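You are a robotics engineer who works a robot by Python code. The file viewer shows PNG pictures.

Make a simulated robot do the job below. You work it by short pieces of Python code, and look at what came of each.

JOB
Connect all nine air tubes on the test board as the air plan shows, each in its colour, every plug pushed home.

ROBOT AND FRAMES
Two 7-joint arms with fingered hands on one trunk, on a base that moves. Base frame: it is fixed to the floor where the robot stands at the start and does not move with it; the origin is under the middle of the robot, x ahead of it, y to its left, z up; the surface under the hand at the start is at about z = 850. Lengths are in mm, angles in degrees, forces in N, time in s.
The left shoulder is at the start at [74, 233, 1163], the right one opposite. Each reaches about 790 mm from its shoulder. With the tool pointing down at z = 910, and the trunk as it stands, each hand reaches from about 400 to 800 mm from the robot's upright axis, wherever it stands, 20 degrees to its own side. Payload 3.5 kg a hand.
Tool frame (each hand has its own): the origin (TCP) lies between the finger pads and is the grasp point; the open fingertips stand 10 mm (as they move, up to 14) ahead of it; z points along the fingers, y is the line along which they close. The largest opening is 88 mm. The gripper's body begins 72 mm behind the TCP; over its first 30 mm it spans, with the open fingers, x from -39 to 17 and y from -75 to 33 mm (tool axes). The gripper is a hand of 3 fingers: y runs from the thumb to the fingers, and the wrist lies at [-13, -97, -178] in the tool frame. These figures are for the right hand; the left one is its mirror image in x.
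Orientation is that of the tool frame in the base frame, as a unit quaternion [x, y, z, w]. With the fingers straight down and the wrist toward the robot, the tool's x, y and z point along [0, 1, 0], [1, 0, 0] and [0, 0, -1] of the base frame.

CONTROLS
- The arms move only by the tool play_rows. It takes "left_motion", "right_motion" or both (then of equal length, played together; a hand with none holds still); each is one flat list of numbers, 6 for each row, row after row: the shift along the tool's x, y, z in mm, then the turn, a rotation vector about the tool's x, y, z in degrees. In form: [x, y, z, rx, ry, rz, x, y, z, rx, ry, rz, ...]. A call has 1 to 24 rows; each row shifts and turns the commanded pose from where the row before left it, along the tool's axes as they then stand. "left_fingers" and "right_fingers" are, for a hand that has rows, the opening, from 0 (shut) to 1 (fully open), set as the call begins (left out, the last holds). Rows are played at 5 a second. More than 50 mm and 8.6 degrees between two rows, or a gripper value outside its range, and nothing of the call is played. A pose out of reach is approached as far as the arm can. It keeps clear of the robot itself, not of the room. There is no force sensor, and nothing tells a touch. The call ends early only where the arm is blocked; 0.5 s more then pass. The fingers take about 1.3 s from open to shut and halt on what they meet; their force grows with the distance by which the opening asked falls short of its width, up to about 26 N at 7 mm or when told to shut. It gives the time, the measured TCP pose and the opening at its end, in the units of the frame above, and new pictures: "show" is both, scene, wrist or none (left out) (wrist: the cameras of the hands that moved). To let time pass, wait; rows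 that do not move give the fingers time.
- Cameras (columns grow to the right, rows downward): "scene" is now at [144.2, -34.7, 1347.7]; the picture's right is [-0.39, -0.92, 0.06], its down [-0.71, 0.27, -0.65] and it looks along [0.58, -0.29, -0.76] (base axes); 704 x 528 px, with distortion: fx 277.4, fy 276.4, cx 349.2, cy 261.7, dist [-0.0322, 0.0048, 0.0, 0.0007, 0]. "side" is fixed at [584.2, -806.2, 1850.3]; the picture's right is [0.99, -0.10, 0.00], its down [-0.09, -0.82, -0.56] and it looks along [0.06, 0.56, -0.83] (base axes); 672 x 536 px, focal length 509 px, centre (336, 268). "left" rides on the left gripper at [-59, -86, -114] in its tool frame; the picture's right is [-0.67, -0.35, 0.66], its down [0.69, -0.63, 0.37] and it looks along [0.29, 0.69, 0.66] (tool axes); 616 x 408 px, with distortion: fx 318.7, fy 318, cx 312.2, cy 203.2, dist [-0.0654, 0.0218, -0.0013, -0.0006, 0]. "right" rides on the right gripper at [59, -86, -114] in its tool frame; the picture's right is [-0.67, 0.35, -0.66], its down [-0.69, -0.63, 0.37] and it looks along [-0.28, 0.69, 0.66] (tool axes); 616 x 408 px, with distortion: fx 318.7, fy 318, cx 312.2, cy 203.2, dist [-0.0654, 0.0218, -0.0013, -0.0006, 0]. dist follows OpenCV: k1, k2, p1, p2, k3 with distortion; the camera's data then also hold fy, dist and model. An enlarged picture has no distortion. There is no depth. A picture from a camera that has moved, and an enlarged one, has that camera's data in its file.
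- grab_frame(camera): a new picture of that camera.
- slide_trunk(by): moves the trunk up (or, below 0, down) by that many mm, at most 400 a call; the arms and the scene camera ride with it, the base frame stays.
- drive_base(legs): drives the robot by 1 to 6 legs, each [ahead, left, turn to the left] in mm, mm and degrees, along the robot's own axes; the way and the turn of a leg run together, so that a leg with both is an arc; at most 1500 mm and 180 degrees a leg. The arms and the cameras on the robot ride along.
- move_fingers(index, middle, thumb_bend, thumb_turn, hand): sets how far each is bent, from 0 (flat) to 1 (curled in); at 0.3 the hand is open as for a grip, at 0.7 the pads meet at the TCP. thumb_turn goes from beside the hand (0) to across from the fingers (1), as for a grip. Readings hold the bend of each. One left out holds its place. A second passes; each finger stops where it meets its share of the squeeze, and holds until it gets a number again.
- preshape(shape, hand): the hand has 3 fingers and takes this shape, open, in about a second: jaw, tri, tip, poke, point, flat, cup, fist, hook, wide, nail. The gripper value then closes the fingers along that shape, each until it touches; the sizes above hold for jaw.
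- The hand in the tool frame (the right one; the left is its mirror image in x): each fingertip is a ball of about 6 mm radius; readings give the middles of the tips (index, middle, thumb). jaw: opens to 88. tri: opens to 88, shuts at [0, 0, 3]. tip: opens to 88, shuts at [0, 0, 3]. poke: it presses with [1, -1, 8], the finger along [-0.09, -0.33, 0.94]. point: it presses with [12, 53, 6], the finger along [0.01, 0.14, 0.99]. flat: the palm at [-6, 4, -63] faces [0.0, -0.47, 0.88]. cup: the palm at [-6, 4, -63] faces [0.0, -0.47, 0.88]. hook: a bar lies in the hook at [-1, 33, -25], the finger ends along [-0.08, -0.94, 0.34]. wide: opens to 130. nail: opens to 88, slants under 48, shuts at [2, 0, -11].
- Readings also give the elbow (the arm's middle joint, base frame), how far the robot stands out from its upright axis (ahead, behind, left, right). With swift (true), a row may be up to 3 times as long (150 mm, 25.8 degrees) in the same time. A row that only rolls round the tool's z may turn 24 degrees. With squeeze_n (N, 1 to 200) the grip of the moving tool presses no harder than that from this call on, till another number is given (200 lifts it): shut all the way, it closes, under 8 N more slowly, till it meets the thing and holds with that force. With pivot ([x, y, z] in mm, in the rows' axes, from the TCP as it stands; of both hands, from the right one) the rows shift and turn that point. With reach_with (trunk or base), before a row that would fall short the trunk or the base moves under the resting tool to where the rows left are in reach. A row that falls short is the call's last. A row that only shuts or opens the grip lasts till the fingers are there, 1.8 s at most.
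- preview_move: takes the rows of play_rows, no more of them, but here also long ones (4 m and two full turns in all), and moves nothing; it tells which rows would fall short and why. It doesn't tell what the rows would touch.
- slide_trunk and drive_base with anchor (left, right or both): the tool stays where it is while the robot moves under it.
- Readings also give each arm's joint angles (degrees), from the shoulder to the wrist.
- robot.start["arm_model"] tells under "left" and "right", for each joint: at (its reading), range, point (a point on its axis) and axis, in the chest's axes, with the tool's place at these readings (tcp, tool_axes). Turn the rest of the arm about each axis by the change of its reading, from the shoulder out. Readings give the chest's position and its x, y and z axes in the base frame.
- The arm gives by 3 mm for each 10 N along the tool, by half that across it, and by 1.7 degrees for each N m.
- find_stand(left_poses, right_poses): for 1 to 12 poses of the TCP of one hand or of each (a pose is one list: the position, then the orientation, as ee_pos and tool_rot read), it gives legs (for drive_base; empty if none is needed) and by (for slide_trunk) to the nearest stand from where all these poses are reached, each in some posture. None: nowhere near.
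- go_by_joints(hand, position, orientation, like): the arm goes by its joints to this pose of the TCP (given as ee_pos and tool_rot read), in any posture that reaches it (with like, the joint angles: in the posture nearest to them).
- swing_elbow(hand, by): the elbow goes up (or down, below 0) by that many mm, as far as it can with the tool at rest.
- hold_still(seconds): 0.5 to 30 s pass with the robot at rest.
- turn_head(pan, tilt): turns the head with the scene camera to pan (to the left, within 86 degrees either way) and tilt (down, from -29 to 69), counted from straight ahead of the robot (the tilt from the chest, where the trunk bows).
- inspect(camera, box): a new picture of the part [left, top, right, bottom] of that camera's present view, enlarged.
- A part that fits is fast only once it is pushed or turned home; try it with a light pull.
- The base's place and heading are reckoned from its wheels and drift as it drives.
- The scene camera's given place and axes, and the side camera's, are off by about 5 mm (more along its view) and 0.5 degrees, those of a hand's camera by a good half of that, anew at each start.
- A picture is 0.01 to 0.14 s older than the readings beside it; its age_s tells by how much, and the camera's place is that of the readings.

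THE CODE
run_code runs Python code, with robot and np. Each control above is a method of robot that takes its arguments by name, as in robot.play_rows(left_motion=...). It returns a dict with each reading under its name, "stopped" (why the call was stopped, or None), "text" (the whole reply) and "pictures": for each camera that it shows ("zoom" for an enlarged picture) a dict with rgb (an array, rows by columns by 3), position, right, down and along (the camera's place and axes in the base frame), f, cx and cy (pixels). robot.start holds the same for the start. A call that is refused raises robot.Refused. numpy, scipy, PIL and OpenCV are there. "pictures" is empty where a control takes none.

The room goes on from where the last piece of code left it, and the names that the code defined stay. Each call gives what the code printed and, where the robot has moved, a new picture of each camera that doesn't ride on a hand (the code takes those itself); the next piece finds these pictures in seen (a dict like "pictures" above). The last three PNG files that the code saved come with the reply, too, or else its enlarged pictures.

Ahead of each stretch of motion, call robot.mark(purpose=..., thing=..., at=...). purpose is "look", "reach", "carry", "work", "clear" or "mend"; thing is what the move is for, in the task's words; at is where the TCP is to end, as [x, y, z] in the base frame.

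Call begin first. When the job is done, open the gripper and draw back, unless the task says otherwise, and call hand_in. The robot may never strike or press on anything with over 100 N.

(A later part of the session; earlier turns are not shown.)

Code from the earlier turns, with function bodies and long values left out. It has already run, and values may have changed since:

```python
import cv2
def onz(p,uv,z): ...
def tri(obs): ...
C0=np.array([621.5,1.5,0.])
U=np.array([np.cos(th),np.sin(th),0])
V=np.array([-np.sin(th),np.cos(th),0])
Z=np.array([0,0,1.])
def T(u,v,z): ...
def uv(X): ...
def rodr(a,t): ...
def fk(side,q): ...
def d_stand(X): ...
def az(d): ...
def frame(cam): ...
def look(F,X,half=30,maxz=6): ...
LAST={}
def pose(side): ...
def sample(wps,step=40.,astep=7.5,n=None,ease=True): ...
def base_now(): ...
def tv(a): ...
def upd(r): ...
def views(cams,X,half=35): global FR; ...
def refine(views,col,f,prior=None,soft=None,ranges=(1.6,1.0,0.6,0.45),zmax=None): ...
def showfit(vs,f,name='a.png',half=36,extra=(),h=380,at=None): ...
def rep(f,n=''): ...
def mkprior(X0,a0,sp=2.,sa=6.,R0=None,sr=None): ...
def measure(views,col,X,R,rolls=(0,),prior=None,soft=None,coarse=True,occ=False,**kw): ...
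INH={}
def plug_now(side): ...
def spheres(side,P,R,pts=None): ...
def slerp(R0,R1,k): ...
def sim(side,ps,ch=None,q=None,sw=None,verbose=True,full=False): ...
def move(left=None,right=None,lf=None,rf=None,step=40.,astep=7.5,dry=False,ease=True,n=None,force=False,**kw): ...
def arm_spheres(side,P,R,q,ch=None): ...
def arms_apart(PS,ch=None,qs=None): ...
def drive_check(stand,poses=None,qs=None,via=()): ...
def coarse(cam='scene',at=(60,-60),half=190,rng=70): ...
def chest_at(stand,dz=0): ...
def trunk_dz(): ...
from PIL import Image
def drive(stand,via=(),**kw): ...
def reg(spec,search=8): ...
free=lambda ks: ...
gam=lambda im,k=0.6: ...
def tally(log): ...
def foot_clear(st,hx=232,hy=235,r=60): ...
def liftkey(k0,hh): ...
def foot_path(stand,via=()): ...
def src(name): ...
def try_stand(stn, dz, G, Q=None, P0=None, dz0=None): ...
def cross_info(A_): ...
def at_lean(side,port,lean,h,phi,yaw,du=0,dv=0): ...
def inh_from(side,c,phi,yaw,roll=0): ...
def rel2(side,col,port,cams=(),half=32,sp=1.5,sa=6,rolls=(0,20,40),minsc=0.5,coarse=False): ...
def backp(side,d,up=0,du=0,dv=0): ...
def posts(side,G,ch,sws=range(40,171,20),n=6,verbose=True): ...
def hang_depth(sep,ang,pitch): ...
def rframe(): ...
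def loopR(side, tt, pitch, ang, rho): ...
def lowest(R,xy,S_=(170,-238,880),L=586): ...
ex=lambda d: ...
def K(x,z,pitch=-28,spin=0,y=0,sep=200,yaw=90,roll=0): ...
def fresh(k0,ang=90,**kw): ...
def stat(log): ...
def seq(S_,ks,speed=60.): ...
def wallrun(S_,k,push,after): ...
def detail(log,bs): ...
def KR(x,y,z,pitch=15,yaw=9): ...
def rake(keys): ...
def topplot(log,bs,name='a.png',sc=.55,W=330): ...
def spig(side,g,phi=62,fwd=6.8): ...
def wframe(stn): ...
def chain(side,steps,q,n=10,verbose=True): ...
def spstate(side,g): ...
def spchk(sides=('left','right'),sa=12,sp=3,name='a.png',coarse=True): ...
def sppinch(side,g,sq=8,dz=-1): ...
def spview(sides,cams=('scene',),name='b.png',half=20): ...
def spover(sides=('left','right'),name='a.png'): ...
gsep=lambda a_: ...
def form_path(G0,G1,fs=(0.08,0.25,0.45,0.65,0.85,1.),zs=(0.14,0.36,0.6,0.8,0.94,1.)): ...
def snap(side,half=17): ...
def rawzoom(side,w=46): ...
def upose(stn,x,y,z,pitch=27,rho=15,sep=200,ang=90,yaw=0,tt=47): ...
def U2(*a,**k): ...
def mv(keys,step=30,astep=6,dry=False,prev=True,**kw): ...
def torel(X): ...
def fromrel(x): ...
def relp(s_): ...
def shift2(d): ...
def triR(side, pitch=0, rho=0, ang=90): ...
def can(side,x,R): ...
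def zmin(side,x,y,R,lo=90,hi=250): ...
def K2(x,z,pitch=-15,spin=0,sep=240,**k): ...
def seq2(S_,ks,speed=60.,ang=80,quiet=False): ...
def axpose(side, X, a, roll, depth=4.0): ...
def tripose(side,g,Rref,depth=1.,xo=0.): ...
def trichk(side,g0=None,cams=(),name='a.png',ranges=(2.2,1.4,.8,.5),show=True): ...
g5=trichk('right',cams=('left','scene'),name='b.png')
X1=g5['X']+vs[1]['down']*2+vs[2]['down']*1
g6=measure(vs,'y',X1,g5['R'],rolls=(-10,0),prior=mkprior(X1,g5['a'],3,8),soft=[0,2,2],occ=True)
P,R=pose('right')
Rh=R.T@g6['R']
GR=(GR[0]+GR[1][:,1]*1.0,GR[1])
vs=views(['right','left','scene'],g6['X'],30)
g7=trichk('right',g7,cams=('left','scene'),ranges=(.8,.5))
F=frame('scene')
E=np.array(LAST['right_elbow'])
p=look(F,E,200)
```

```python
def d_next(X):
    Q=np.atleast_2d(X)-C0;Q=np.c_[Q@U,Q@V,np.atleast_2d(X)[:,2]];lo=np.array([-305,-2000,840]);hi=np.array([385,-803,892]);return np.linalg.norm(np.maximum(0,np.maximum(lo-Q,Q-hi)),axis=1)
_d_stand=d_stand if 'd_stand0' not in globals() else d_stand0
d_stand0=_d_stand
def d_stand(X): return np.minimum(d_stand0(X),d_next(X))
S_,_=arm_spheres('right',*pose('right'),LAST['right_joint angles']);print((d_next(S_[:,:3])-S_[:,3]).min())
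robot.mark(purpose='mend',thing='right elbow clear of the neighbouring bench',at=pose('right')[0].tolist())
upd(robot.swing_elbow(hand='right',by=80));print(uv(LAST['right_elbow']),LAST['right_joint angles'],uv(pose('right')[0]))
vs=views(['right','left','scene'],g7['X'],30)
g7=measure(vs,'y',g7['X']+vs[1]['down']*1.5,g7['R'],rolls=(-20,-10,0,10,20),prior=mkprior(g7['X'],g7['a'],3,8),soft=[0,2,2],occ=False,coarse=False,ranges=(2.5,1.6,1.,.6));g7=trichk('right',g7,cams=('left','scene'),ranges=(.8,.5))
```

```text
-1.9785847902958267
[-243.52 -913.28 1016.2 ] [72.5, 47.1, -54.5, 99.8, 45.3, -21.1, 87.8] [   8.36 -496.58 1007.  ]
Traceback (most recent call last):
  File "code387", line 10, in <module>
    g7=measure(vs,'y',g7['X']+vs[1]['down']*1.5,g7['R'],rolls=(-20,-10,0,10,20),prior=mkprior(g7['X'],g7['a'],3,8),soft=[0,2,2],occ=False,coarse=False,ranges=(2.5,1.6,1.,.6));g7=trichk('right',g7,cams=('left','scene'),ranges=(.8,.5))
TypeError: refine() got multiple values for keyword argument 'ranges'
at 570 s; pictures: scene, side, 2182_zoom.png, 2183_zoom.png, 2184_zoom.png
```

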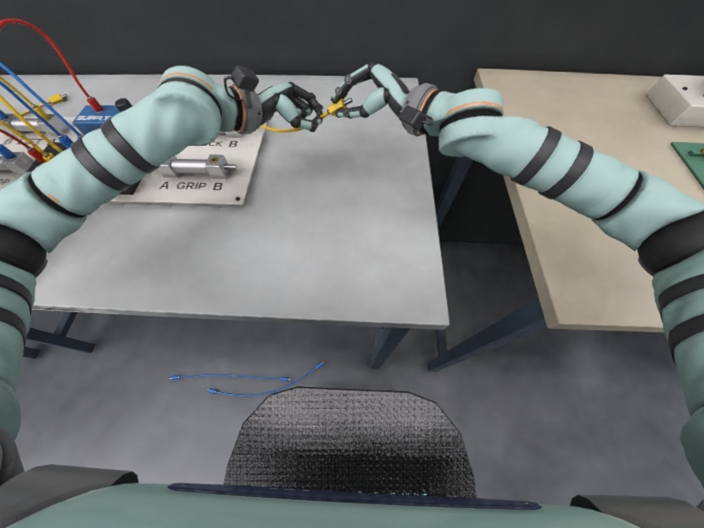

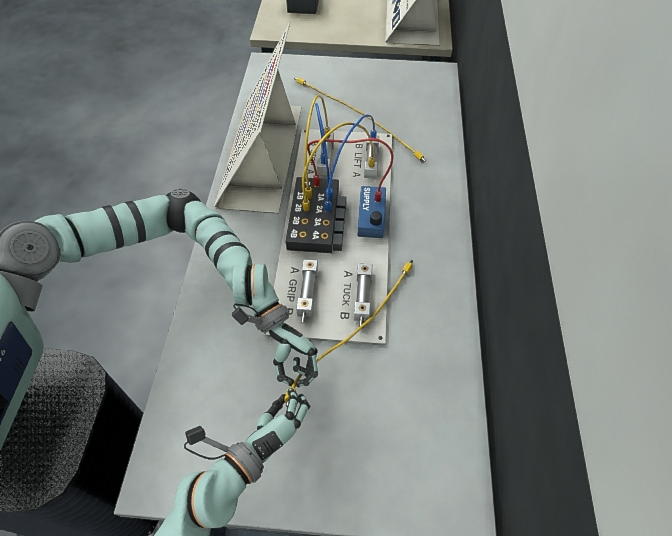

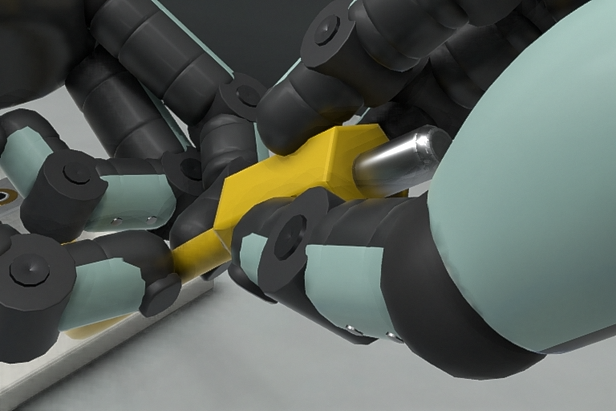

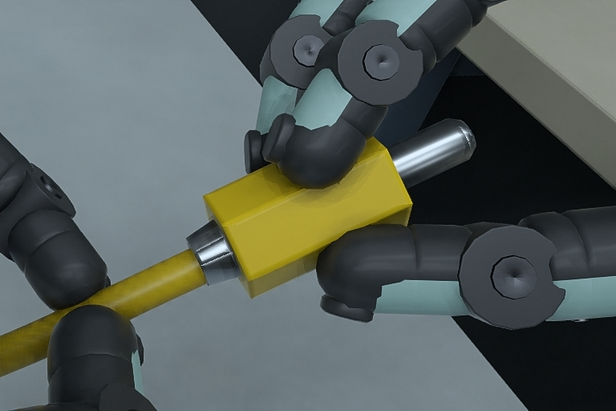

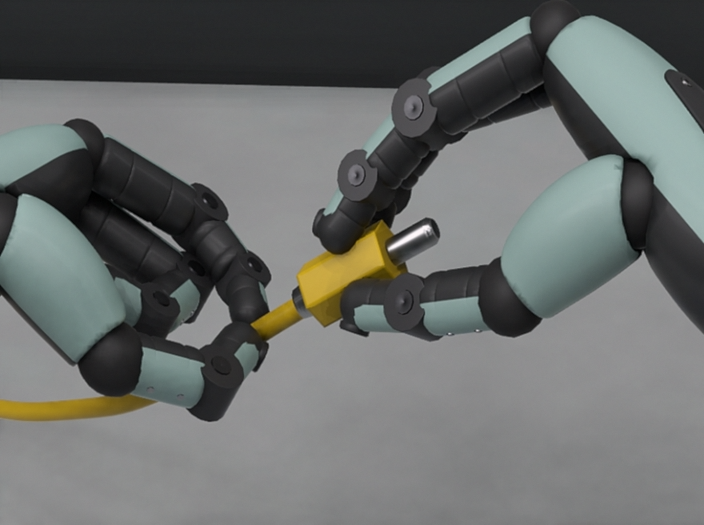

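```python
def trifit(side,g0=None,cams=(),rolls=(-15,0,15),shifts=((0,0),),name='a.png'):
    if g0 is None: X,Rp=plug_now(side);g0=dict(X=X,R=Rp,a=Rp[:,2])
    vs=views([side]+list(cams),g0['X'],30);best=None;P,R=pose(side);soft=[0]+[2]*(len(vs)-1)
    for r in rolls:
        for sh in shifts:
            g=refine(vs,'y',dict(X=g0['X']+R@np.r_[sh,0],R=g0['R']@rodr(Z,np.radians(r))),mkprior(g0['X'],g0['a'],2.5,7),soft,ranges=(2.2,1.4,.8,.5))
            if g.get('score',0)>(best or {}).get('score',0): best=g
    g=refine(vs,'y',best,mkprior(g0['X'],g0['a'],2.5,7),soft,ranges=(1.,.6,.45));c=R.T@(g['X']-P);Rh=R.T@g['R'];INH[side]=(c,Rh)
    print(side,'hex at',c.round(1),'axis',Rh[:,2].round(2),'off-flat %.0f'%(np.degrees(np.arctan2(Rh[1,1],Rh[1,0]))%60-30),'tips',LAST[side+'_fingertips'],'grip',LAST[side+'_grip_width'],'inl %.2f n %d'%(g['inl'],g['n']))
    showfit([dict(p,rgb=gam(p['rgb'],.7)) for p in vs],g,name,h=400,half=30);return g
g7=trifit('right',g7,('left','scene'),shifts=((0,0),(0,-2),(1.5,-2)))
REF={'right':rawzoom('right',56)};Image.fromarray(gam(REF['right'],.6)).save('b.png')
```

```text
right hex at [-1.8  0.   7.5] axis [-0.02  0.05 -1.  ] off-flat 14 tips [[8.3, 6.6, 3.0], [-7.2, 9.5, 3.1], [-0.2, -11.5, 2.8]] grip 7.0 inl 0.75 n 83
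at 570 s; pictures: a.png, b.png
```

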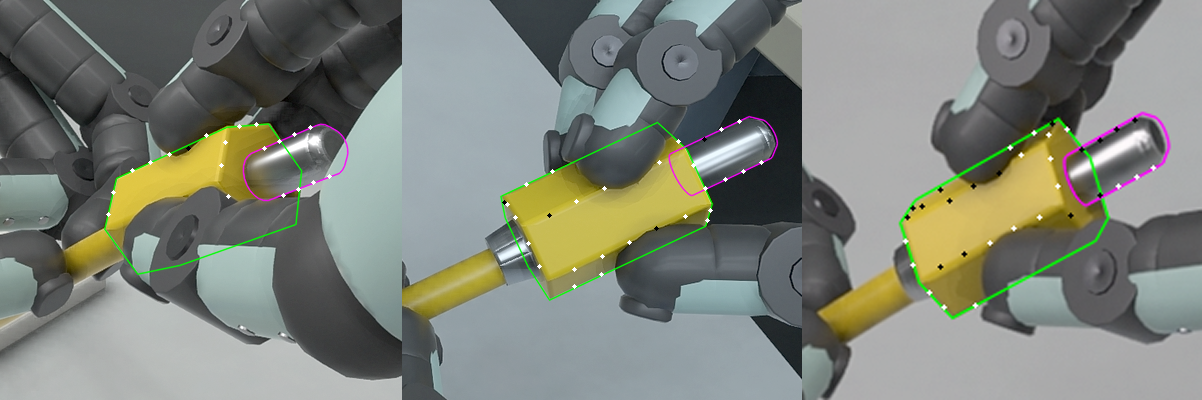

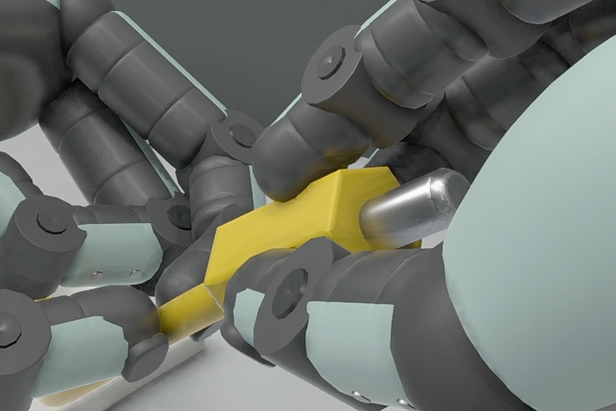

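```python
F=frame('scene');Fs=frame('side')
for z_ in (700,740,780,820):
    print(z_,[torel(onz(F,np.array(c,float),z_)).round()[:2].tolist() for c in ((300,388),(400,392),(470,460),(232,455))],'side',[torel(onz(Fs,np.array(c,float),z_)).round()[:2].tolist() for c in ((62,350),(95,365),(97,400),(62,470))])
im=np.asarray(Fs['rgb'])[300:536,0:240];Image.fromarray(cv2.resize(gam(im,.6),None,fx=3,fy=3)).save('a.png')
```

```text
700 [[206.0, 101.0], [207.0, -88.0], [103.0, -204.0], [92.0, 207.0]] side [[-7.0, 219.0], [88.0, 187.0], [122.0, 103.0], [100.0, -54.0]]
740 [[204.0, 95.0], [205.0, -81.0], [108.0, -190.0], [98.0, 193.0]] side [[18.0, 202.0], [109.0, 172.0], [142.0, 90.0], [121.0, -61.0]]
780 [[202.0, 88.0], [203.0, -75.0], [114.0, -175.0], [104.0, 179.0]] side [[43.0, 186.0], [131.0, 156.0], [163.0, 78.0], [142.0, -68.0]]
820 [[200.0, 81.0], [201.0, -68.0], [119.0, -160.0], [111.0, 165.0]] side [[68.0, 169.0], [152.0, 141.0], [183.0, 65.0], [163.0, -75.0]]
at 570 s; pictures: a.png
```

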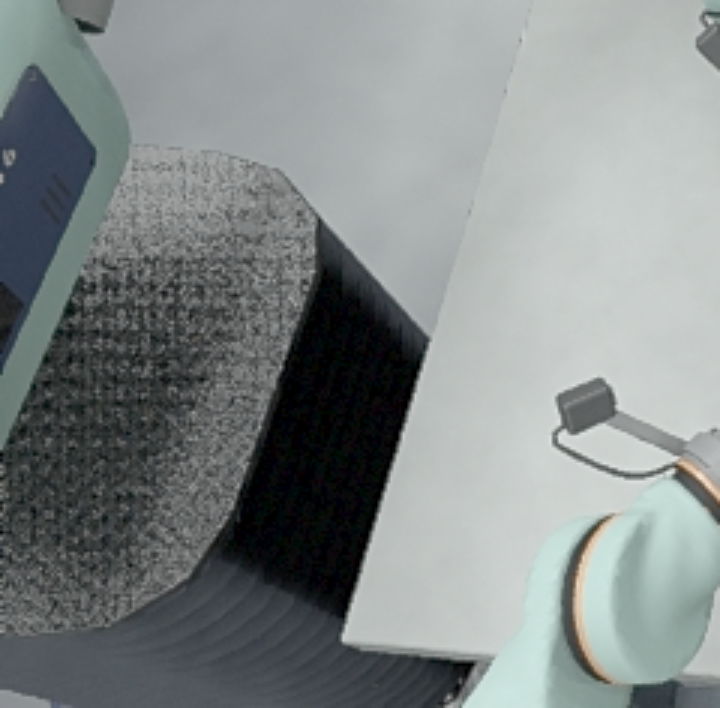

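```python
def d_col(X,stn,dz):
    o_,Rb_=wframe(stn);Q=(X-o_)@Rb_;l=np.abs(Q[:,:2])-[203-85,180-85];d=np.linalg.norm(np.maximum(l,0),axis=1)+np.minimum(l.max(1),0)-85;return np.hypot(np.maximum(d,0),np.maximum(0,Q[:,2]-(890+dz)))
def d_tab(X):
    Q=X-C0;Q=np.c_[Q@U,Q@V,X[:,2]];return np.linalg.norm(np.maximum(0,np.maximum(np.array([-297,-678,825])-Q,Q-np.array([385,715,849.4]))),axis=1)
def clr(side,G,q,stn,dz):
    pc,Rc=chest_at(stn,dz);S_=spheres(side,G[0],G[1],fk(side,q)[2]@Rc.T+pc);return round((d_col(S_[:-7,:3],stn,dz)-S_[:-7,3]).min()),round((d_tab(S_[:,:3])-S_[:,3]).min()),round((d_stand(S_[:,:3])-S_[:,3]).min())
def zdown(side,X,zaz,zel,yaz):
    z=az(zaz)*np.cos(np.radians(zel))+Z*np.sin(np.radians(zel));y=az(yaz);y=y-z*(y@z);y/=np.linalg.norm(y);return (T(*X),np.array([np.cross(y,z),y,z]).T)
for stn,dz in (((-770,-620,25),100),((-750,-680,40),100)):
    stn=np.array(stn,float);ch=chest_at(stn,dz);print(stn,dz,round(foot_clear(stn)))
    GRe=zdown('right',(-140,-500,1195),150,-75,stn[2]+15);ps=posts('right',GRe,ch,sws=(70,90),n=2)
    for al_ in (160,180):
      a_=az(al_)*np.cos(np.radians(20))-Z*np.sin(np.radians(20))
      for roll in (-30,0,30,60,90):
        G=axpose('left',T(-330,-450,842),a_,roll);ps=posts('left',G,ch,sws=(60,80),verbose=False)
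        print('  left',al_,roll,[(p['q'].round().astype(int).tolist(),clr('left',G,p['q'],stn,dz)) for p in ps[:2]])
```

```text
[-770. -620.   25.] 100 299
   right 70 [83.0, 45.0, -48.0, 63.0, 108.0, -90.0, 48.0] lim 56 stand 333 tube 542 body 251
   right 90 [92.0, 50.0, -70.0, 63.0, 119.0, -76.0, 43.0] lim 45 stand 375 tube 542 body 252
  left 160 -30 []
  left 160 0 [([34, -14, -87, 12, 70, 93, 49], (-51, 35, 324)), ([34, -14, -87, 12, -55, -93, -75], (-51, 35, 324))]
  left 160 30 [([32, 9, -82, 57, 86, 72, 54], (-17, 31, 331)), ([32, 9, -82, 57, -53, -72, -86], (-17, 31, 331))]
  left 160 60 [([42, 19, -94, 72, 108, 61, 79], (23, 33, 344)), ([42, 19, -94, 72, -40, -61, -69], (23, 33, 344))]
  left 160 90 [([41, 26, -87, 76, 103, 33, 118], (53, 37, 344)), ([41, 26, -87, 76, -60, -33, -45], (53, 37, 344))]
  left 180 -30 []
  left 180 0 []
  left 180 30 [([36, -5, -89, 42, -25, -97, -78], (-51, 41, 292)), ([36, -5, -89, 42, 96, 97, 43], (-51, 41, 292))]
  left 180 60 [([36, 8, -85, 66, -27, -79, -72], (-22, 38, 315)), ([36, 8, -85, 66, 108, 79, 63], (-22, 38, 315))]
  left 180 90 [([45, 17, -96, 76, 118, 65, 99], (16, 38, 336)), ([45, 17, -96, 76, -26, -65, -46], (16, 38, 336))]
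[-750. -680.   40.] 100 331
   right 70 [71.0, 61.0, -41.0, 78.0, 112.0, -87.0, 45.0] lim 52 stand 316 tube 540 body 284
   right 90 [85.0, 69.0, -67.0, 79.0, 121.0, -71.0, 38.0] lim 43 stand 360 tube 540 body 285
  left 160 -30 []
  left 160 0 []
  left 160 30 [([42, 4, -97, 48, 91, 67, 69], (0, 31, 331)), ([42, 4, -97, 48, -53, -67, -74], (0, 31, 331))]
  left 160 60 [([44, 14, -92, 63, 99, 42, 94], (34, 33, 344)), ([44, 14, -92, 63, -60, -42, -64], (34, 33, 344))]
  left 160 90 [([45, 18, -86, 64, -105, -19, -11], (63, 37, 344)), ([45, 18, -86, 64, 66, 19, 160], (63, 37, 344))]
  left 180 -30 []
  left 180 0 []
  left 180 30 [([37, -8, -88, 37, 93, 80, 54], (-51, 41, 292)), ([37, -8, -88, 37, -42, -80, -81], (-51, 41, 292))]
  left 180 60 [([37, 5, -84, 61, -41, -60, -77], (-17, 38, 315)), ([37, 5, -84, 61, 107, 60, 70], (-17, 38, 315))]
  left 180 90 [([46, 14, -94, 69, 115, 45, 109], (28, 38, 336)), ([46, 14, -94, 69, -42, -45, -48], (28, 38, 336))]
at 570 s; pictures: none, as the robot has not moved
```

```python
def tpose(stn,x,y,z,pitch=15,rho=0,sep=240,ang=80,yaw=0,tilt=0):
    o_,Rb_=wframe(stn);out={};Q=rodr(Z,np.radians(yaw))@rodr(np.array([1.,0,0]),np.radians(tilt))
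    for s_,sg in (('left',1),('right',-1)):
        R=Rb_@Q@triR(s_,pitch,rho,ang);out[s_]=(o_+Rb_@(np.array([x,y,z])+Q@[0,sg*sep/2,0])-R@np.array([0,0,3.]),R)
    return out
st0=base_now();qL=np.array(LAST['left_joint angles'],float);qR=np.array(LAST['right_joint angles'],float)
for stn,dz in (((-660,-860,60),50),((-660,-860,60),100)):
    stn=np.array(stn,float);ch=chest_at(stn,dz);print(stn,dz)
    GRe=zdown('right',(-140,-480,1195),170,-75,stn[2]-10);ps=posts('right',GRe,ch,sws=(70,90),n=2)
    for al_ in (165,180):
      a_=az(al_)*np.cos(np.radians(15))-Z*np.sin(np.radians(15))
      for roll in (0,30,60):
        G=axpose('left',T(-330,-450,845),a_,roll);ps=posts('left',G,ch,sws=(50,70),verbose=False)
        print('  left',al_,roll,[(p['q'].round().astype(int).tolist(),clr('left',G,p['q'],stn,dz)) for p in ps[:3]])
```

```text
[-660. -860.   60.] 50
   right 70 [83.0, 63.0, -42.0, 80.0, 110.0, -106.0, 81.0] lim 54 stand 273 tube 519 body 278
   right 90 [98.0, 70.0, -70.0, 81.0, 117.0, -88.0, 74.0] lim 47 stand 287 tube 519 body 279
  left 165 0 [([43, 10, -76, 49, 57, 57, 63], (46, 38, 321)), ([43, 10, -76, 49, -92, -57, -86], (46, 38, 321)), ([36, 7, -59, 48, 38, 48, 72], (24, 38, 321))]
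  left 165 30 [([43, 19, -74, 67, 81, 30, 78], (76, 35, 328)), ([43, 19, -74, 67, -84, -30, -87], (76, 35, 328)), ([34, 15, -56, 67, 60, 17, 89], (50, 35, 328))]
  left 165 60 [([45, 24, -69, 72, -107, -3, -53], (101, 36, 341)), ([45, 24, -69, 72, -112, -3, -48], (101, 36, 341)), ([45, 24, -69, 72, 72, 3, 125], (101, 36, 341))]
  left 180 0 [([44, 7, -82, 51, 76, 71, 39], (26, 41, 284)), ([44, 7, -82, 51, -64, -71, -101], (26, 41, 284)), ([36, 4, -65, 51, 61, 60, 43], (4, 41, 284))]
  left 180 30 [([44, 16, -80, 70, 102, 52, 49], (51, 42, 292)), ([44, 16, -80, 70, -51, -52, -103], (51, 42, 292)), ([34, 12, -63, 70, 95, 38, 46], (26, 42, 292))]
  left 180 60 [([45, 22, -74, 79, -35, -29, -106], (76, 40, 315)), ([45, 22, -74, 79, 130, 29, 59], (76, 40, 315)), ([34, 17, -58, 78, -24, -19, -139], (50, 40, 315))]
[-660. -860.   60.] 100
   right 70 [74.0, 59.0, -42.0, 80.0, 103.0, -100.0, 77.0] lim 61 stand 317 tube 519 body 279
   right 90 [87.0, 66.0, -67.0, 80.0, 110.0, -82.0, 72.0] lim 54 stand 337 tube 519 body 280
  left 165 0 []
  left 165 30 [([42, 7, -76, 39, -109, -38, -54], (31, 35, 328)), ([42, 7, -76, 38, 51, 38, 107], (31, 35, 328)), ([36, 4, -58, 38, 26, 32, 118], (11, 35, 328))]
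  left 165 60 [([37, 10, -54, 48, -33, 19, -155], (41, 36, 341)), ([43, 13, -72, 49, -156, -18, 3], (65, 36, 341)), ([37, 10, -54, 48, 157, -19, 34], (41, 36, 341))]
  left 180 0 []
  left 180 30 [([41, 5, -82, 45, 86, 49, 72], (15, 42, 292)), ([41, 5, -82, 45, -68, -49, -82], (14, 42, 292)), ([34, 3, -65, 45, 71, 40, 75], (-4, 42, 292))]
  left 180 60 [([42, 14, -77, 58, 101, 23, 93], (50, 40, 315)), ([42, 14, -77, 58, -67, -23, -75], (50, 40, 315)), ([34, 10, -60, 58, 94, 12, 88], (28, 40, 315))]
at 570 s; pictures: none, as the robot has not moved
```

```python
P,R=pose('left');WL=[(P-R[:,2]*28+Z*6,R),(P-R[:,2]*70+Z*20-U*40,R),(T(-150,-300,1030),slerp(R,zdown('left',(0,0,0),285,-60,10)[1],0.7))]
print(tv(pose('right')[1][:,2]),tv(pose('right')[1][:,1]))
WR=[zdown('right',(45,-505,1070),75,-36,0),zdown('right',(70,-500,1160),62,-44,0),zdown('right',(62,-490,1240),50,-52,0)]
WR[0]=(WR[0][0],slerp(pose('right')[1],WR[2][1],.3));WR[1]=(WR[1][0],slerp(pose('right')[1],WR[2][1],.68))
move(left=WL,dry=True,step=22);move(right=WR,dry=True,step=22)
WR2=[zdown('right',(15,-505,1305),35,-60,0),zdown('right',(-100,-575,1343),10,-70,-5)]
q=sim('right',sample([pose('right')]+WR+WR2,22,6))
```

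```text
[ 0.09  0.85 -0.51] [0.87 0.18 0.46]
sim left rows 13 stand 108 table 109 board 128 lim 7 body 208 err 0.3 dq 9 (part 2) q [ 43. 117. -26. 137.  97. -30.  88.] sw 106
sim right rows 13 stand 78 table 120 board 233 lim 45 body 198 err 0.3 dq 6 (part 14) q [118.  38. -59.  75.  80. -83. 110.] sw 94
sim right rows 23 stand 78 table 121 board 233 lim 28 body 127 err 0.2 dq 6 (part 14) q [ 142.   50.  -65.   85.  122. -126.  116.] sw 117
at 570 s; pictures: none, as the robot has not moved
```

```python
P,R=pose('left');WL=[(P-R[:,2]*26+Z*8,R),(P-R[:,2]*75+Z*35-U*10,R)]
WR=[zdown('right',(45,-505,1065),75,-36,0),zdown('right',(72,-500,1140),62,-44,0),zdown('right',(72,-495,1212),50,-52,0)]
WR[0]=(WR[0][0],slerp(pose('right')[1],WR[2][1],.3));WR[1]=(WR[1][0],slerp(pose('right')[1],WR[2][1],.68))
move(left=WL,dry=True,step=22)
robot.mark(purpose='mend',thing='yellow tube: lift it and bring its second plug to the bench edge',at=WR[-1][0].tolist())
upd(robot.play_rows(left_motion=[0]*6,left_fingers=0.28));move(left=WL,step=24)
move(right=WR,step=22)
A=rawzoom('right',56);Image.fromarray(np.hstack([gam(REF['right'],.6),gam(A,.6)])).save('a.png');print(LAST['right_fingertips'])
```

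```text
sim left rows 6 stand 108 table 108 board 129 lim 41 body 266 err 0.2 dq 4 (part 2) q [ 66.  68. -37. 103. 100. -47.  79.] sw 73
left t 573.1 at [   1.6  -404.49 1048.5 ] miss [-2.12 -0.95  0.18] 0.11 deg grip 25.2 q [ 66  68 -37 104 100 -47  79] elbow [-311.  -68. 1060.]
right t 576.6 at [  70.41 -495.38 1211.1 ] miss [-1.63 -0.18 -0.9 ] 0.20 deg grip 5.3 q [114  38 -59  78  76 -82 111] elbow [-213. -809. 1208.]
[[6.9, 5.1, 3.9], [-7.2, 9.5, 3.1], [-0.2, -12.2, 3.5]]
at 577 s; pictures: scene, side, a.png
```

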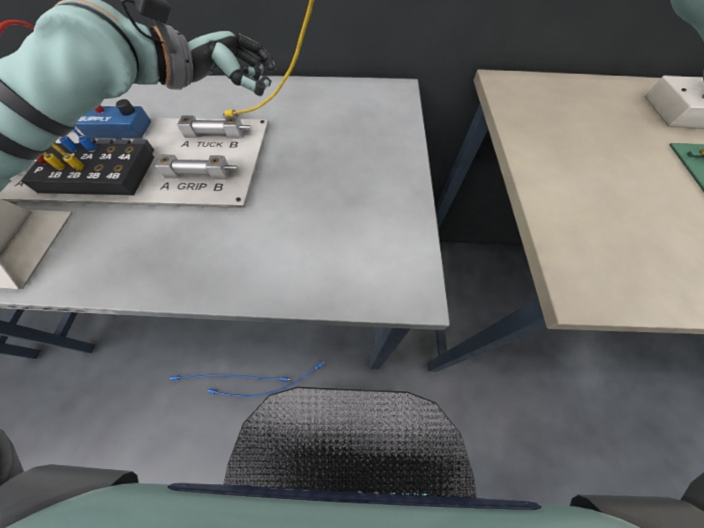

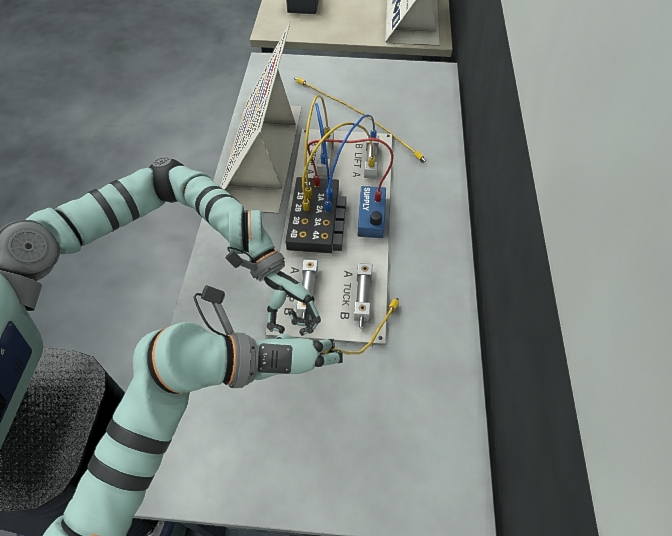

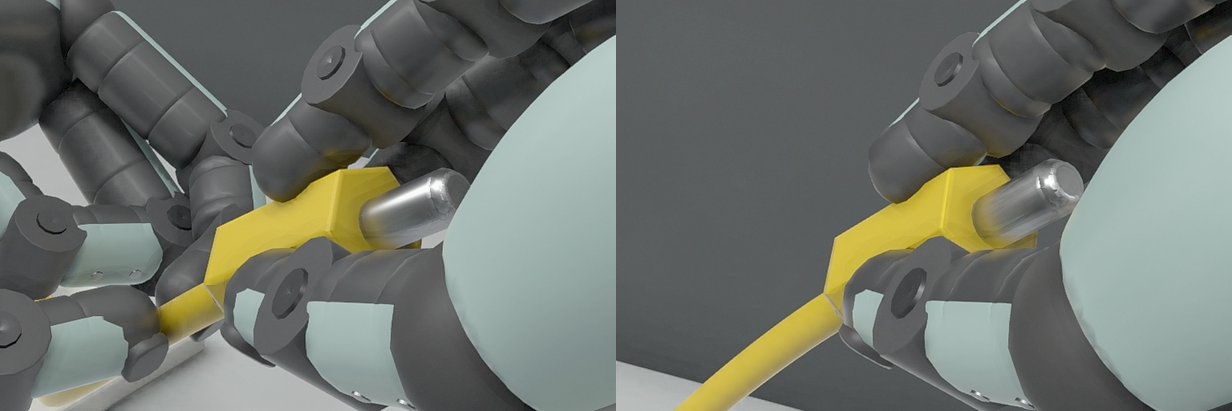

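```python
X,Rp=plug_now('right');P,R=pose('right');best=None
for tl in (10,18):
    R0=rodr(R[:,1],-np.radians(tl))@Rp;g=trifit('right',dict(X=X,R=R0,a=R0[:,2]),('side',),rolls=(-12,0,12),shifts=((0,0),(-1.5,0)))
    if best is None or g['score']>best['score']: best=g
g7=trifit('right',best,('side',),rolls=(0,))
```

```text
right hex at [-2.1 -0.2  7.3] axis [ 0.05  0.08 -1.  ] off-flat 13 tips [[6.9, 5.1, 3.9], [-7.2, 9.5, 3.1], [-0.2, -12.2, 3.5]] grip 5.3 inl 0.88 n 33
right hex at [-1.1  0.6  8.9] axis [ 0.2   0.16 -0.97] off-flat 28 tips [[6.9, 5.1, 3.9], [-7.2, 9.5, 3.1], [-0.2, -12.2, 3.5]] grip 5.3 inl 0.67 n 27
right hex at [-2.1 -0.3  7.3] axis [ 0.05  0.08 -1.  ] off-flat 13 tips [[6.9, 5.1, 3.9], [-7.2, 9.5, 3.1], [-0.2, -12.2, 3.5]] grip 5.3 inl 0.88 n 32
at 577 s; pictures: a.png
```

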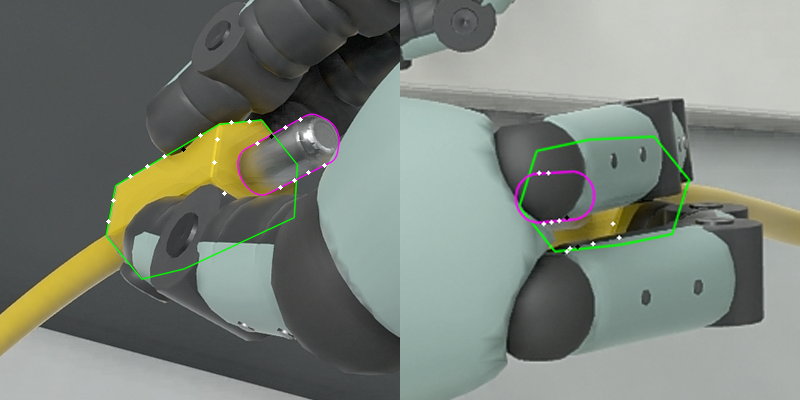

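```python
upd(robot.slide_trunk(by=120));print(trunk_dz(),uv(pose('right')[0]),uv(pose('left')[0]))
WR2=[zdown('right',(10,-520,1340),35,-62,0),zdown('right',(-100,-575,1345),10,-75,-5)]
PS=move(right=WR2,dry=True,step=16,astep=4);print(arms_apart({'right':PS['right'],'left':[pose('left')]*len(PS['right'])}))
Image.fromarray(np.asarray(frame('side')['rgb'])).save('b.png')
```

```text
71.0 [  71.88 -494.29 1329.3 ] [   3.3  -402.06 1167.1 ]
sim right rows 13 stand 320 table 363 board 484 lim 26 body 165 err 0.2 dq 6 (part 14) q [ 107.   41.  -46.   98.  112. -138.  127.] sw 84
164.26882209290991
at 579 s; pictures: scene, side, b.png
```

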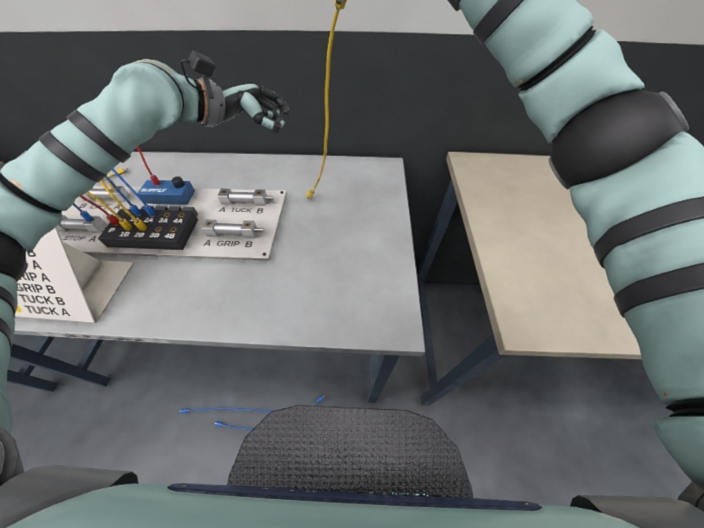

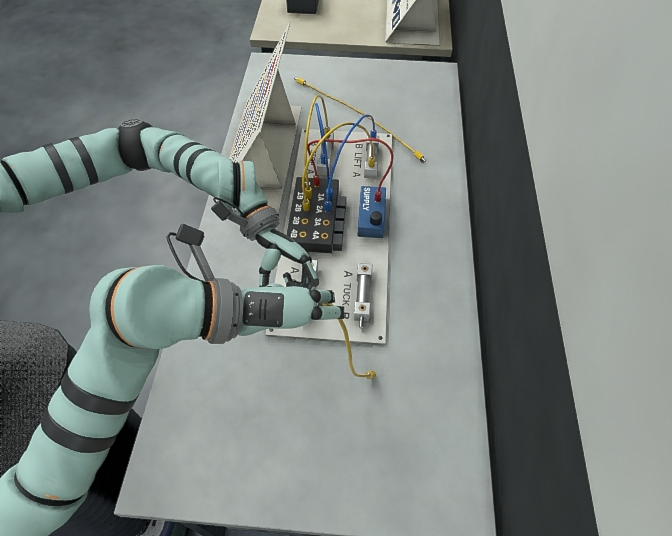

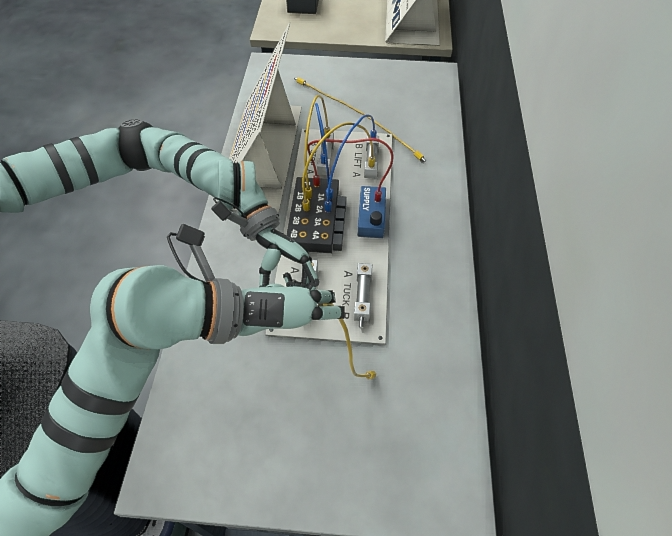

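```python
WR2=[zdown('right',(10,-530,1332),60,-57,0),zdown('right',(-75,-595,1332),72,-62,0)]
P,R=pose('left');WL=[(fromrel((500,300,1150)),R)]
stE=np.array([-665.,-860,60]);via=[(-690,-640,18)]
PS=move(left=WL,right=WR2,dry=True,step=16,astep=4)
move(left=WL,right=WR2,step=16,astep=4)
print(foot_path(stE,via));drive_check(stE,via=via)
for k_ in np.linspace(0,1,7):
    a_=base_now();s_=np.array([np.interp(k_,[0,.35,1],[a_[i],via[0][i],stE[i]]) for i in range(3)]);o_,Rb_=wframe(s_);cs=np.array([[x_,y_,z_] for x_ in (-240,240) for y_ in (-225,225) for z_ in (100,)])@Rb_.T+o_
    print(s_.round(),uv(o_+Rb_@relp('right')).round(),'corner u max',max(uv(c)[0] for c in cs).round())
```

```text
sim left rows 14 stand 134 table 271 board 254 lim 29 body 285 err 0.1 dq 3 (part 10) q [ 28.  81. -14. 100. 135. -52.  42.] sw 76
sim right rows 14 stand 315 table 357 board 484 lim 45 body 200 err 0.1 dq 4 (part 14) q [  90.   46.  -31.   99.  103. -115.  112.] sw 64
arms apart 169
left t 583.0 at [ -95.08 -237.73 1150.2 ] miss [-1.76 -2.77  0.2 ] 0.16 deg grip 25.2 q [ 27  81 -12 101 135 -52  43] elbow [-467.   -3. 1187.]
right t 583.0 at [ -76.8 -595.2 1334.3] miss [-1.81  0.03  2.3 ] 0.27 deg grip 6.6 q [  91   46  -31   99  104 -116  113] elbow [-264. -886. 1283.]
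[54, 220]
drive [[-113.0, -88.0, 18.0], [-42.0, -103.0, 21.0], [-76.0, -81.0, 21.0]] stand/board/lowest {'left': (136, 255, 1127), 'right': (303, 521, 1174)}
[-593. -536.    0.] [ -81. -597. 1343.] corner u max -353.0
[-639. -585.    9.] [-124. -570. 1343.] corner u max -368.0
[-685. -635.   17.] [-178. -544. 1343.] corner u max -390.0
[-684. -691.   28.] [-202. -508. 1343.] corner u max -367.0
[-678. -747.   38.] [-238. -478. 1343.] corner u max -350.0
[-671. -804.   49.] [-290. -457. 1343.] corner u max -344.0
[-665. -860.   60.] [-355. -448. 1343.] corner u max -350.0
at 583 s; pictures: scene, side
```

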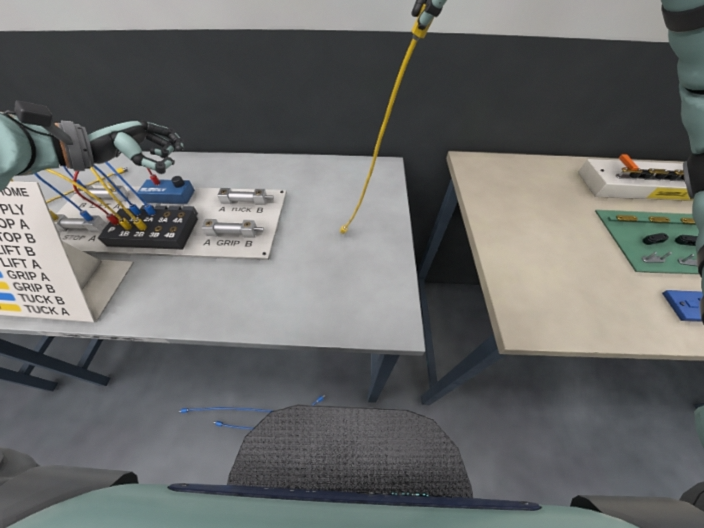

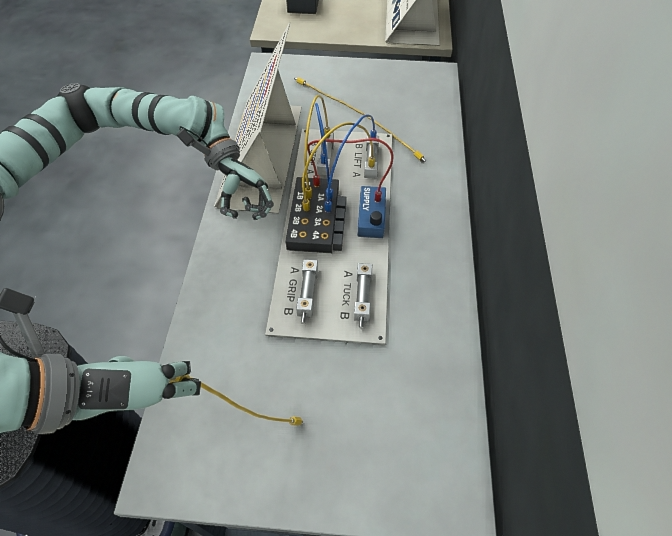

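```python
drive(stE,via=via)
A=rawzoom('right',56);Image.fromarray(np.hstack([gam(REF['right'],.6),gam(A,.6)])).save('a.png');print(LAST['right_fingertips'],LAST['right_grip_width'])
```

```text
t 588.0 base [-660.35 -868.8    61.6 ] L [-685.9  -286.32 1151.6 ] R [-361.64 -439.14 1332.9 ]
[[7.4, 6.6, 3.3], [-7.4, 10.5, 3.1], [-0.2, -11.3, 3.3]] 5.8
at 588 s; pictures: scene, side, a.png
```

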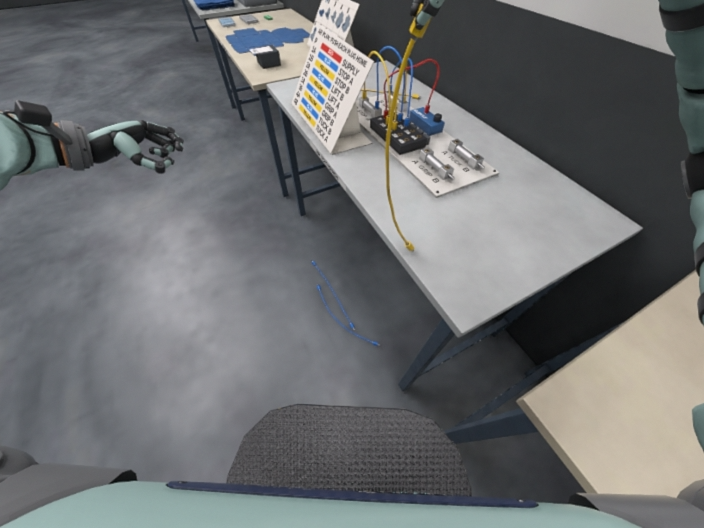

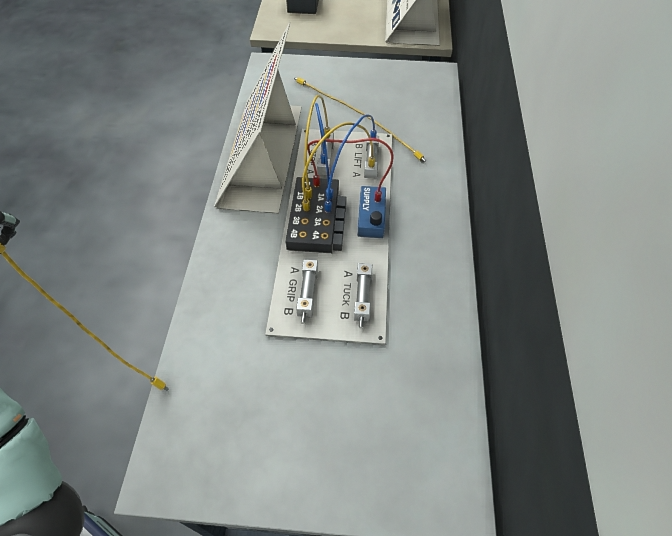

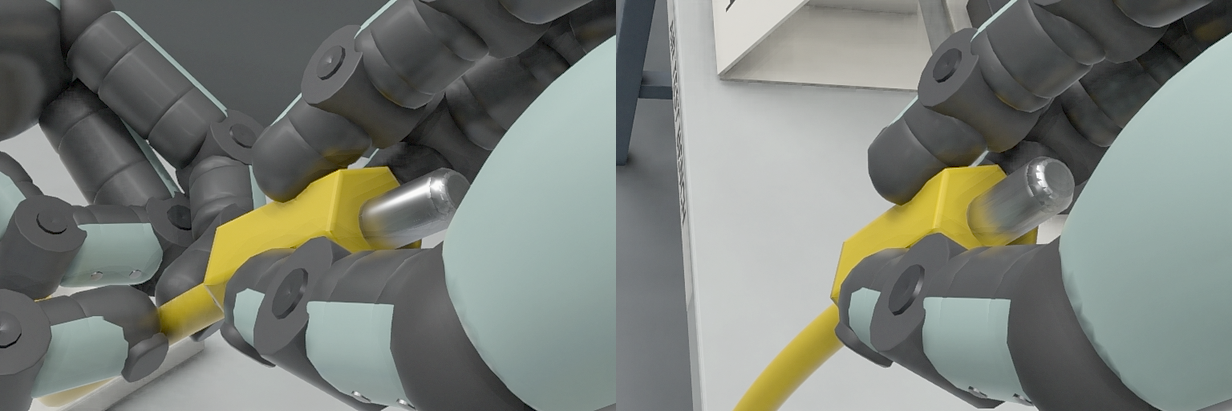

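```python
coarse('scene',at=(60,-100),half=260,rng=45);o_=reg({'scene':free(['GRIPA','GRIPB','TUCKA','TUCKB','3A','4A','3B','4B'])})
g7=trifit('right',None,(),rolls=(-10,0,10),shifts=((0,0),(-1,0)))
P,R=pose('right');p0=uv(P);print(p0,tv(R[:,2]),tv(R[:,1]))
F=frame('side');Fc=frame('scene');print(uv(tri([(F,np.array([166.,389])),(Fc,np.array([413.,250]))])[0]) if False else uv(onz(F,np.array([166.,389]),852)))
R1=zdown('right',(0,0,0),140,-68,55)[1];R2=zdown('right',(0,0,0),165,-60,50)[1]
WR=[(T(p0[0]-40,p0[1]-2,1336),slerp(R,R1,.6)),(T(p0[0]-45,p0[1]-6,1295),R1),(T(p0[0]-10,p0[1]-14,1262),R1)]
WR2=[(T(-260,-465,1255),slerp(R1,R2,.5)),(T(-150,-475,1205),R2)]
q=sim('right',sample([pose('right')]+WR+WR2,16,4))
```

```text
coarse: score 2.7 turn 1.5 du -21 dv 14
base [-663.94 -865.93   60.04] new obs 8 max res 0.17
[('scene', 'GRIPA'), ('scene', 'GRIPB'), ('scene', 'TUCKA'), ('scene', 'TUCKB'), ('scene', '3A'), ('scene', '4A'), ('scene', '3B'), ('scene', '4B')] ZB 895.37 [-673.63 -282.97 1151.6 ] [-353.65 -444.55 1332.9 ]
right hex at [-2.9 -1.1  5.9] axis [ 0.18  0.04 -0.98] off-flat 13 tips [[7.4, 6.6, 3.3], [-7.4, 10.5, 3.1], [-0.2, -11.3, 3.3]] grip 5.8 inl 0.84 n 19
[-353.65 -444.55 1332.9 ] [-0.32  0.35 -0.88] [0.55 0.83 0.12]
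[-262.21 -445.63  852.  ]
sim right rows 24 stand 259 table 302 board 374 lim 38 body 195 err 0.3 dq 4 (part 15) q [  70.   53.  -20.   76.  110. -112.   79.] sw 49
at 596 s; pictures: a.png
```

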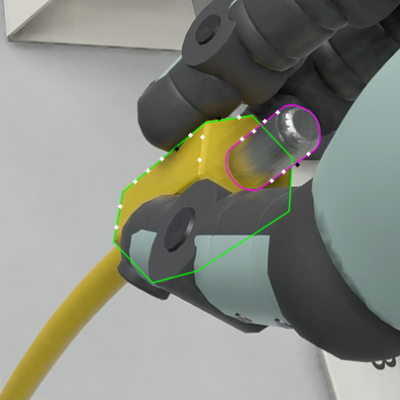

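```python
R1=zdown('right',(0,0,0),100,-86,55)[1];R2=zdown('right',(0,0,0),150,-80,50)[1]
WR=[(T(p0[0]-50,p0[1]+2,1340),slerp(R,R1,.6)),(T(p0[0]-58,p0[1]-4,1300),R1),(T(p0[0]-15,p0[1]-12,1262),R1)]
WR2=[(T(-270,-465,1255),slerp(R1,R2,.5)),(T(-165,-475,1205),R2)]
q=sim('right',sample([pose('right')]+WR+WR2,16,4))
move(right=WR+WR2[:1],step=16,astep=4)
A=rawzoom('right',56);Image.fromarray(np.hstack([gam(REF['right'],.6),gam(A,.6)])).save('a.png');print(LAST['right_fingertips'],LAST['right_grip_width'])
```

```text
sim right rows 26 stand 277 table 320 board 381 lim 31 body 180 err 0.2 dq 4 (part 15) q [  74.   55.  -30.   88.   99. -116.   88.] sw 60
right t 600.6 at [-269.76 -464.26 1256.5 ] miss [0.32 0.72 1.5 ] 0.29 deg grip 6.6 q [  89   52  -41   96  110 -126  109] elbow [-178. -776. 1282.]
[[7.4, 6.6, 3.3], [-8.9, 9.8, 2.7], [-0.2, -11.3, 3.3]] 6.6
at 601 s; pictures: scene, side, a.png
```

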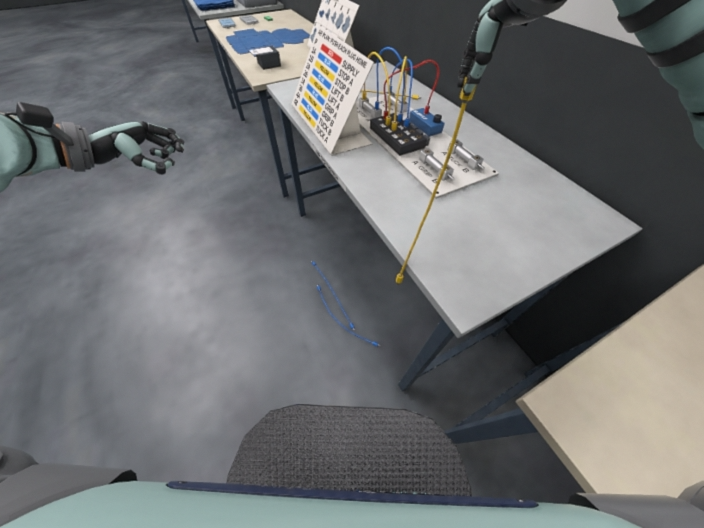

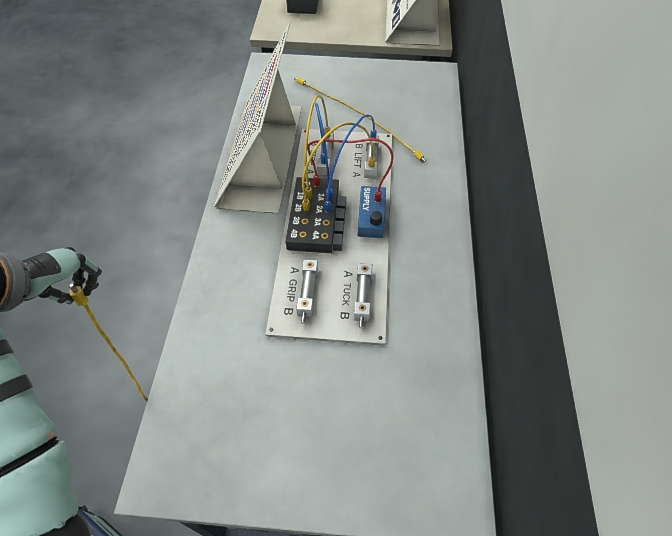

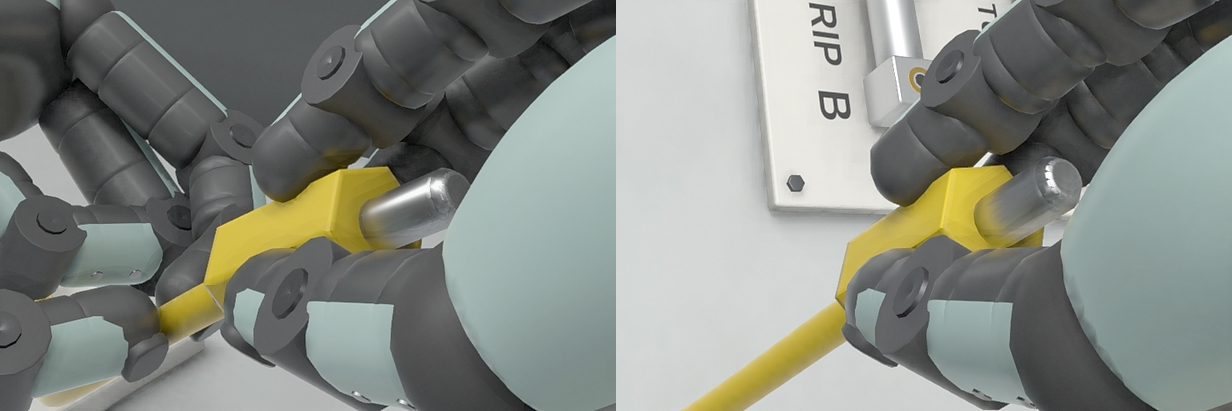

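```python
import os
from PIL import Image
Fs={c:frame(c) for c in ('scene','side','right','left')}
Image.fromarray(gam(Fs['scene']['rgb'],.8)).save('a.png');Image.fromarray(Fs['side']['rgb']).save('b.png')
Image.fromarray(np.hstack([REF['right'],rawzoom('right',56)])).save('c.png')
print({k:v for k,v in LAST.items()})
```

```text
{'stopped': None, 'time_s': 600.6, 'left_ee_pos': [-71.7, -170.2, 1151.6], 'left_tool_rot': [0.267, 0.832, -0.149, 0.462], 'left_grip_width': 25.2, 'left_shape': 'nail', 'left_bend': [0.7, 0.93, 0.5, 1.0], 'left_fingertips': [[-1.9, 17.2, -10.1], [6.8, -3.2, -39.4], [-0.6, -19.0, -12.0]], 'left_joint angles': [27.0, 81.1, -12.5, 101.4, 134.6, -51.5, 43.1], 'left_elbow': [-477.2, -335.2, 1185.4], 'right_ee_pos': [311.9, -390.9, 1256.5], 'right_tool_rot': [0.368, 0.928, 0.028, -0.049], 'right_grip_width': 6.6, 'right_shape': 'tri', 'right_bend': [0.7, 0.67, 0.66, 1.0], 'right_fingertips': [[7.4, 6.6, 3.3], [-8.9, 9.8, 2.7], [-0.2, -11.3, 3.3]], 'right_joint angles': [89.2, 52.0, -41.1, 96.3, 109.5, -126.2, 108.6], 'right_elbow': [371.9, -710.2, 1282.4], 'trunk travel left (down, up)': [-294.0, 161.0], 'robot x, y, heading': [-120.5, -751.1, 54.3], 'stands out': [582.0, 248.0, 595.0, 453.0], 'chest position': [-123.7, -751.0, 1219.7], 'chest axes': [[0.5786, 0.8124, -0.0715], [-0.8146, 0.5801, -0.001], [0.0407, 0.0588, 0.9974]], 'head pan, tilt': [3.1, 50.0], 'arm_model': {'left': {'at': [100.33, 72.96, -55.63, 119.05, 117.91, -112.4, 105.62], 'range': [[-66.0, 170.0], [-23.0, 147.0], [-147.0, 147.0], [2.0, 144.0], [-164.0, 164.0], [-164.0, 164.0], [-172.0, 172.0]], 'point': [[36.7, 173.5, 0.8], [56.3, 233.9, 23.3], [106.2, 302.6, 54.2], [239.1, 444.2, 141.0], [281.9, 369.2, 182.6], [326.4, 188.0, 237.4], [365.5, 188.0, 198.7]], 'axis': [[0.0008,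 -0.9555, -0.2952], [-0.182, -0.2904, 0.9395], [-0.5524, -0.7602, -0.3419], [0.6094, -0.0885, -0.7879], [-0.2289, 0.9318, -0.2817], [-0.9424, 0.2325, -0.2406], [-0.7104, 0.0001, 0.7038]], 'slides': [False, False, False, False, False, False, False], 'tcp': [447.9, 175.3, 75.3], 'tool_axes': [[-0.0005, 1.0, -0.0006], [0.9896, 0.0006, 0.1438], [0.1438, -0.0005, -0.9896]]}, 'right': {'at': [61.46, 90.63, -19.82, 136.14, 118.41, -108.58, 97.81], 'range': [[-66.0, 170.0], [-23.0, 147.0], [-147.0, 147.0], [2.0, 144.0], [-164.0, 164.0], [-164.0, 164.0], [-172.0, 172.0]], 'point': [[36.7, -172.6, 0.9], [54.2, -236.9, 10.9], [76.8, -323.2, 24.9], [150.6, -516.3, 75.1], [200.9, -447.9, 119.8], [264.6, -274.8, 181.0], [303.7, -274.8, 142.3]], 'axis': [[-0.0009, -0.9552, 0.2959], [-0.4754, -0.2599, -0.8405], [0.2499, -0.9559, 0.1543], [-0.6323, -0.0405, 0.7737], [0.328, 0.8908, 0.3146], [0.9591, 0.1175, 0.2574], [0.7104, -0.0004, -0.7038]], 'slides': [False, False, False, False, False, False, False], 'tcp': [386.1, -262.2, 18.9], 'tool_axes': [[0.0002, 1.0, -0.0003], [0.9896, -0.0002, 0.1438], [0.1438, -0.0003, -0.9896]]}}, "right joints allow a turn about the tool's z of": [80.0, -110.0], 'right hand out of reach, approached as far as the arm can': 'row 1', "left joints allow a turn about the tool's z of": [80.0, -100.0], 'stopped in leg 3': "the robot was blocked (the scanner: something stands in the base's way); the commanded pose is now the measured one", 'stopped in row 3 (right hand)': 'the arm was blocked; the commanded pose is now the measured one'}
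at 601 s; pictures: a.png, b.png, c.png
```

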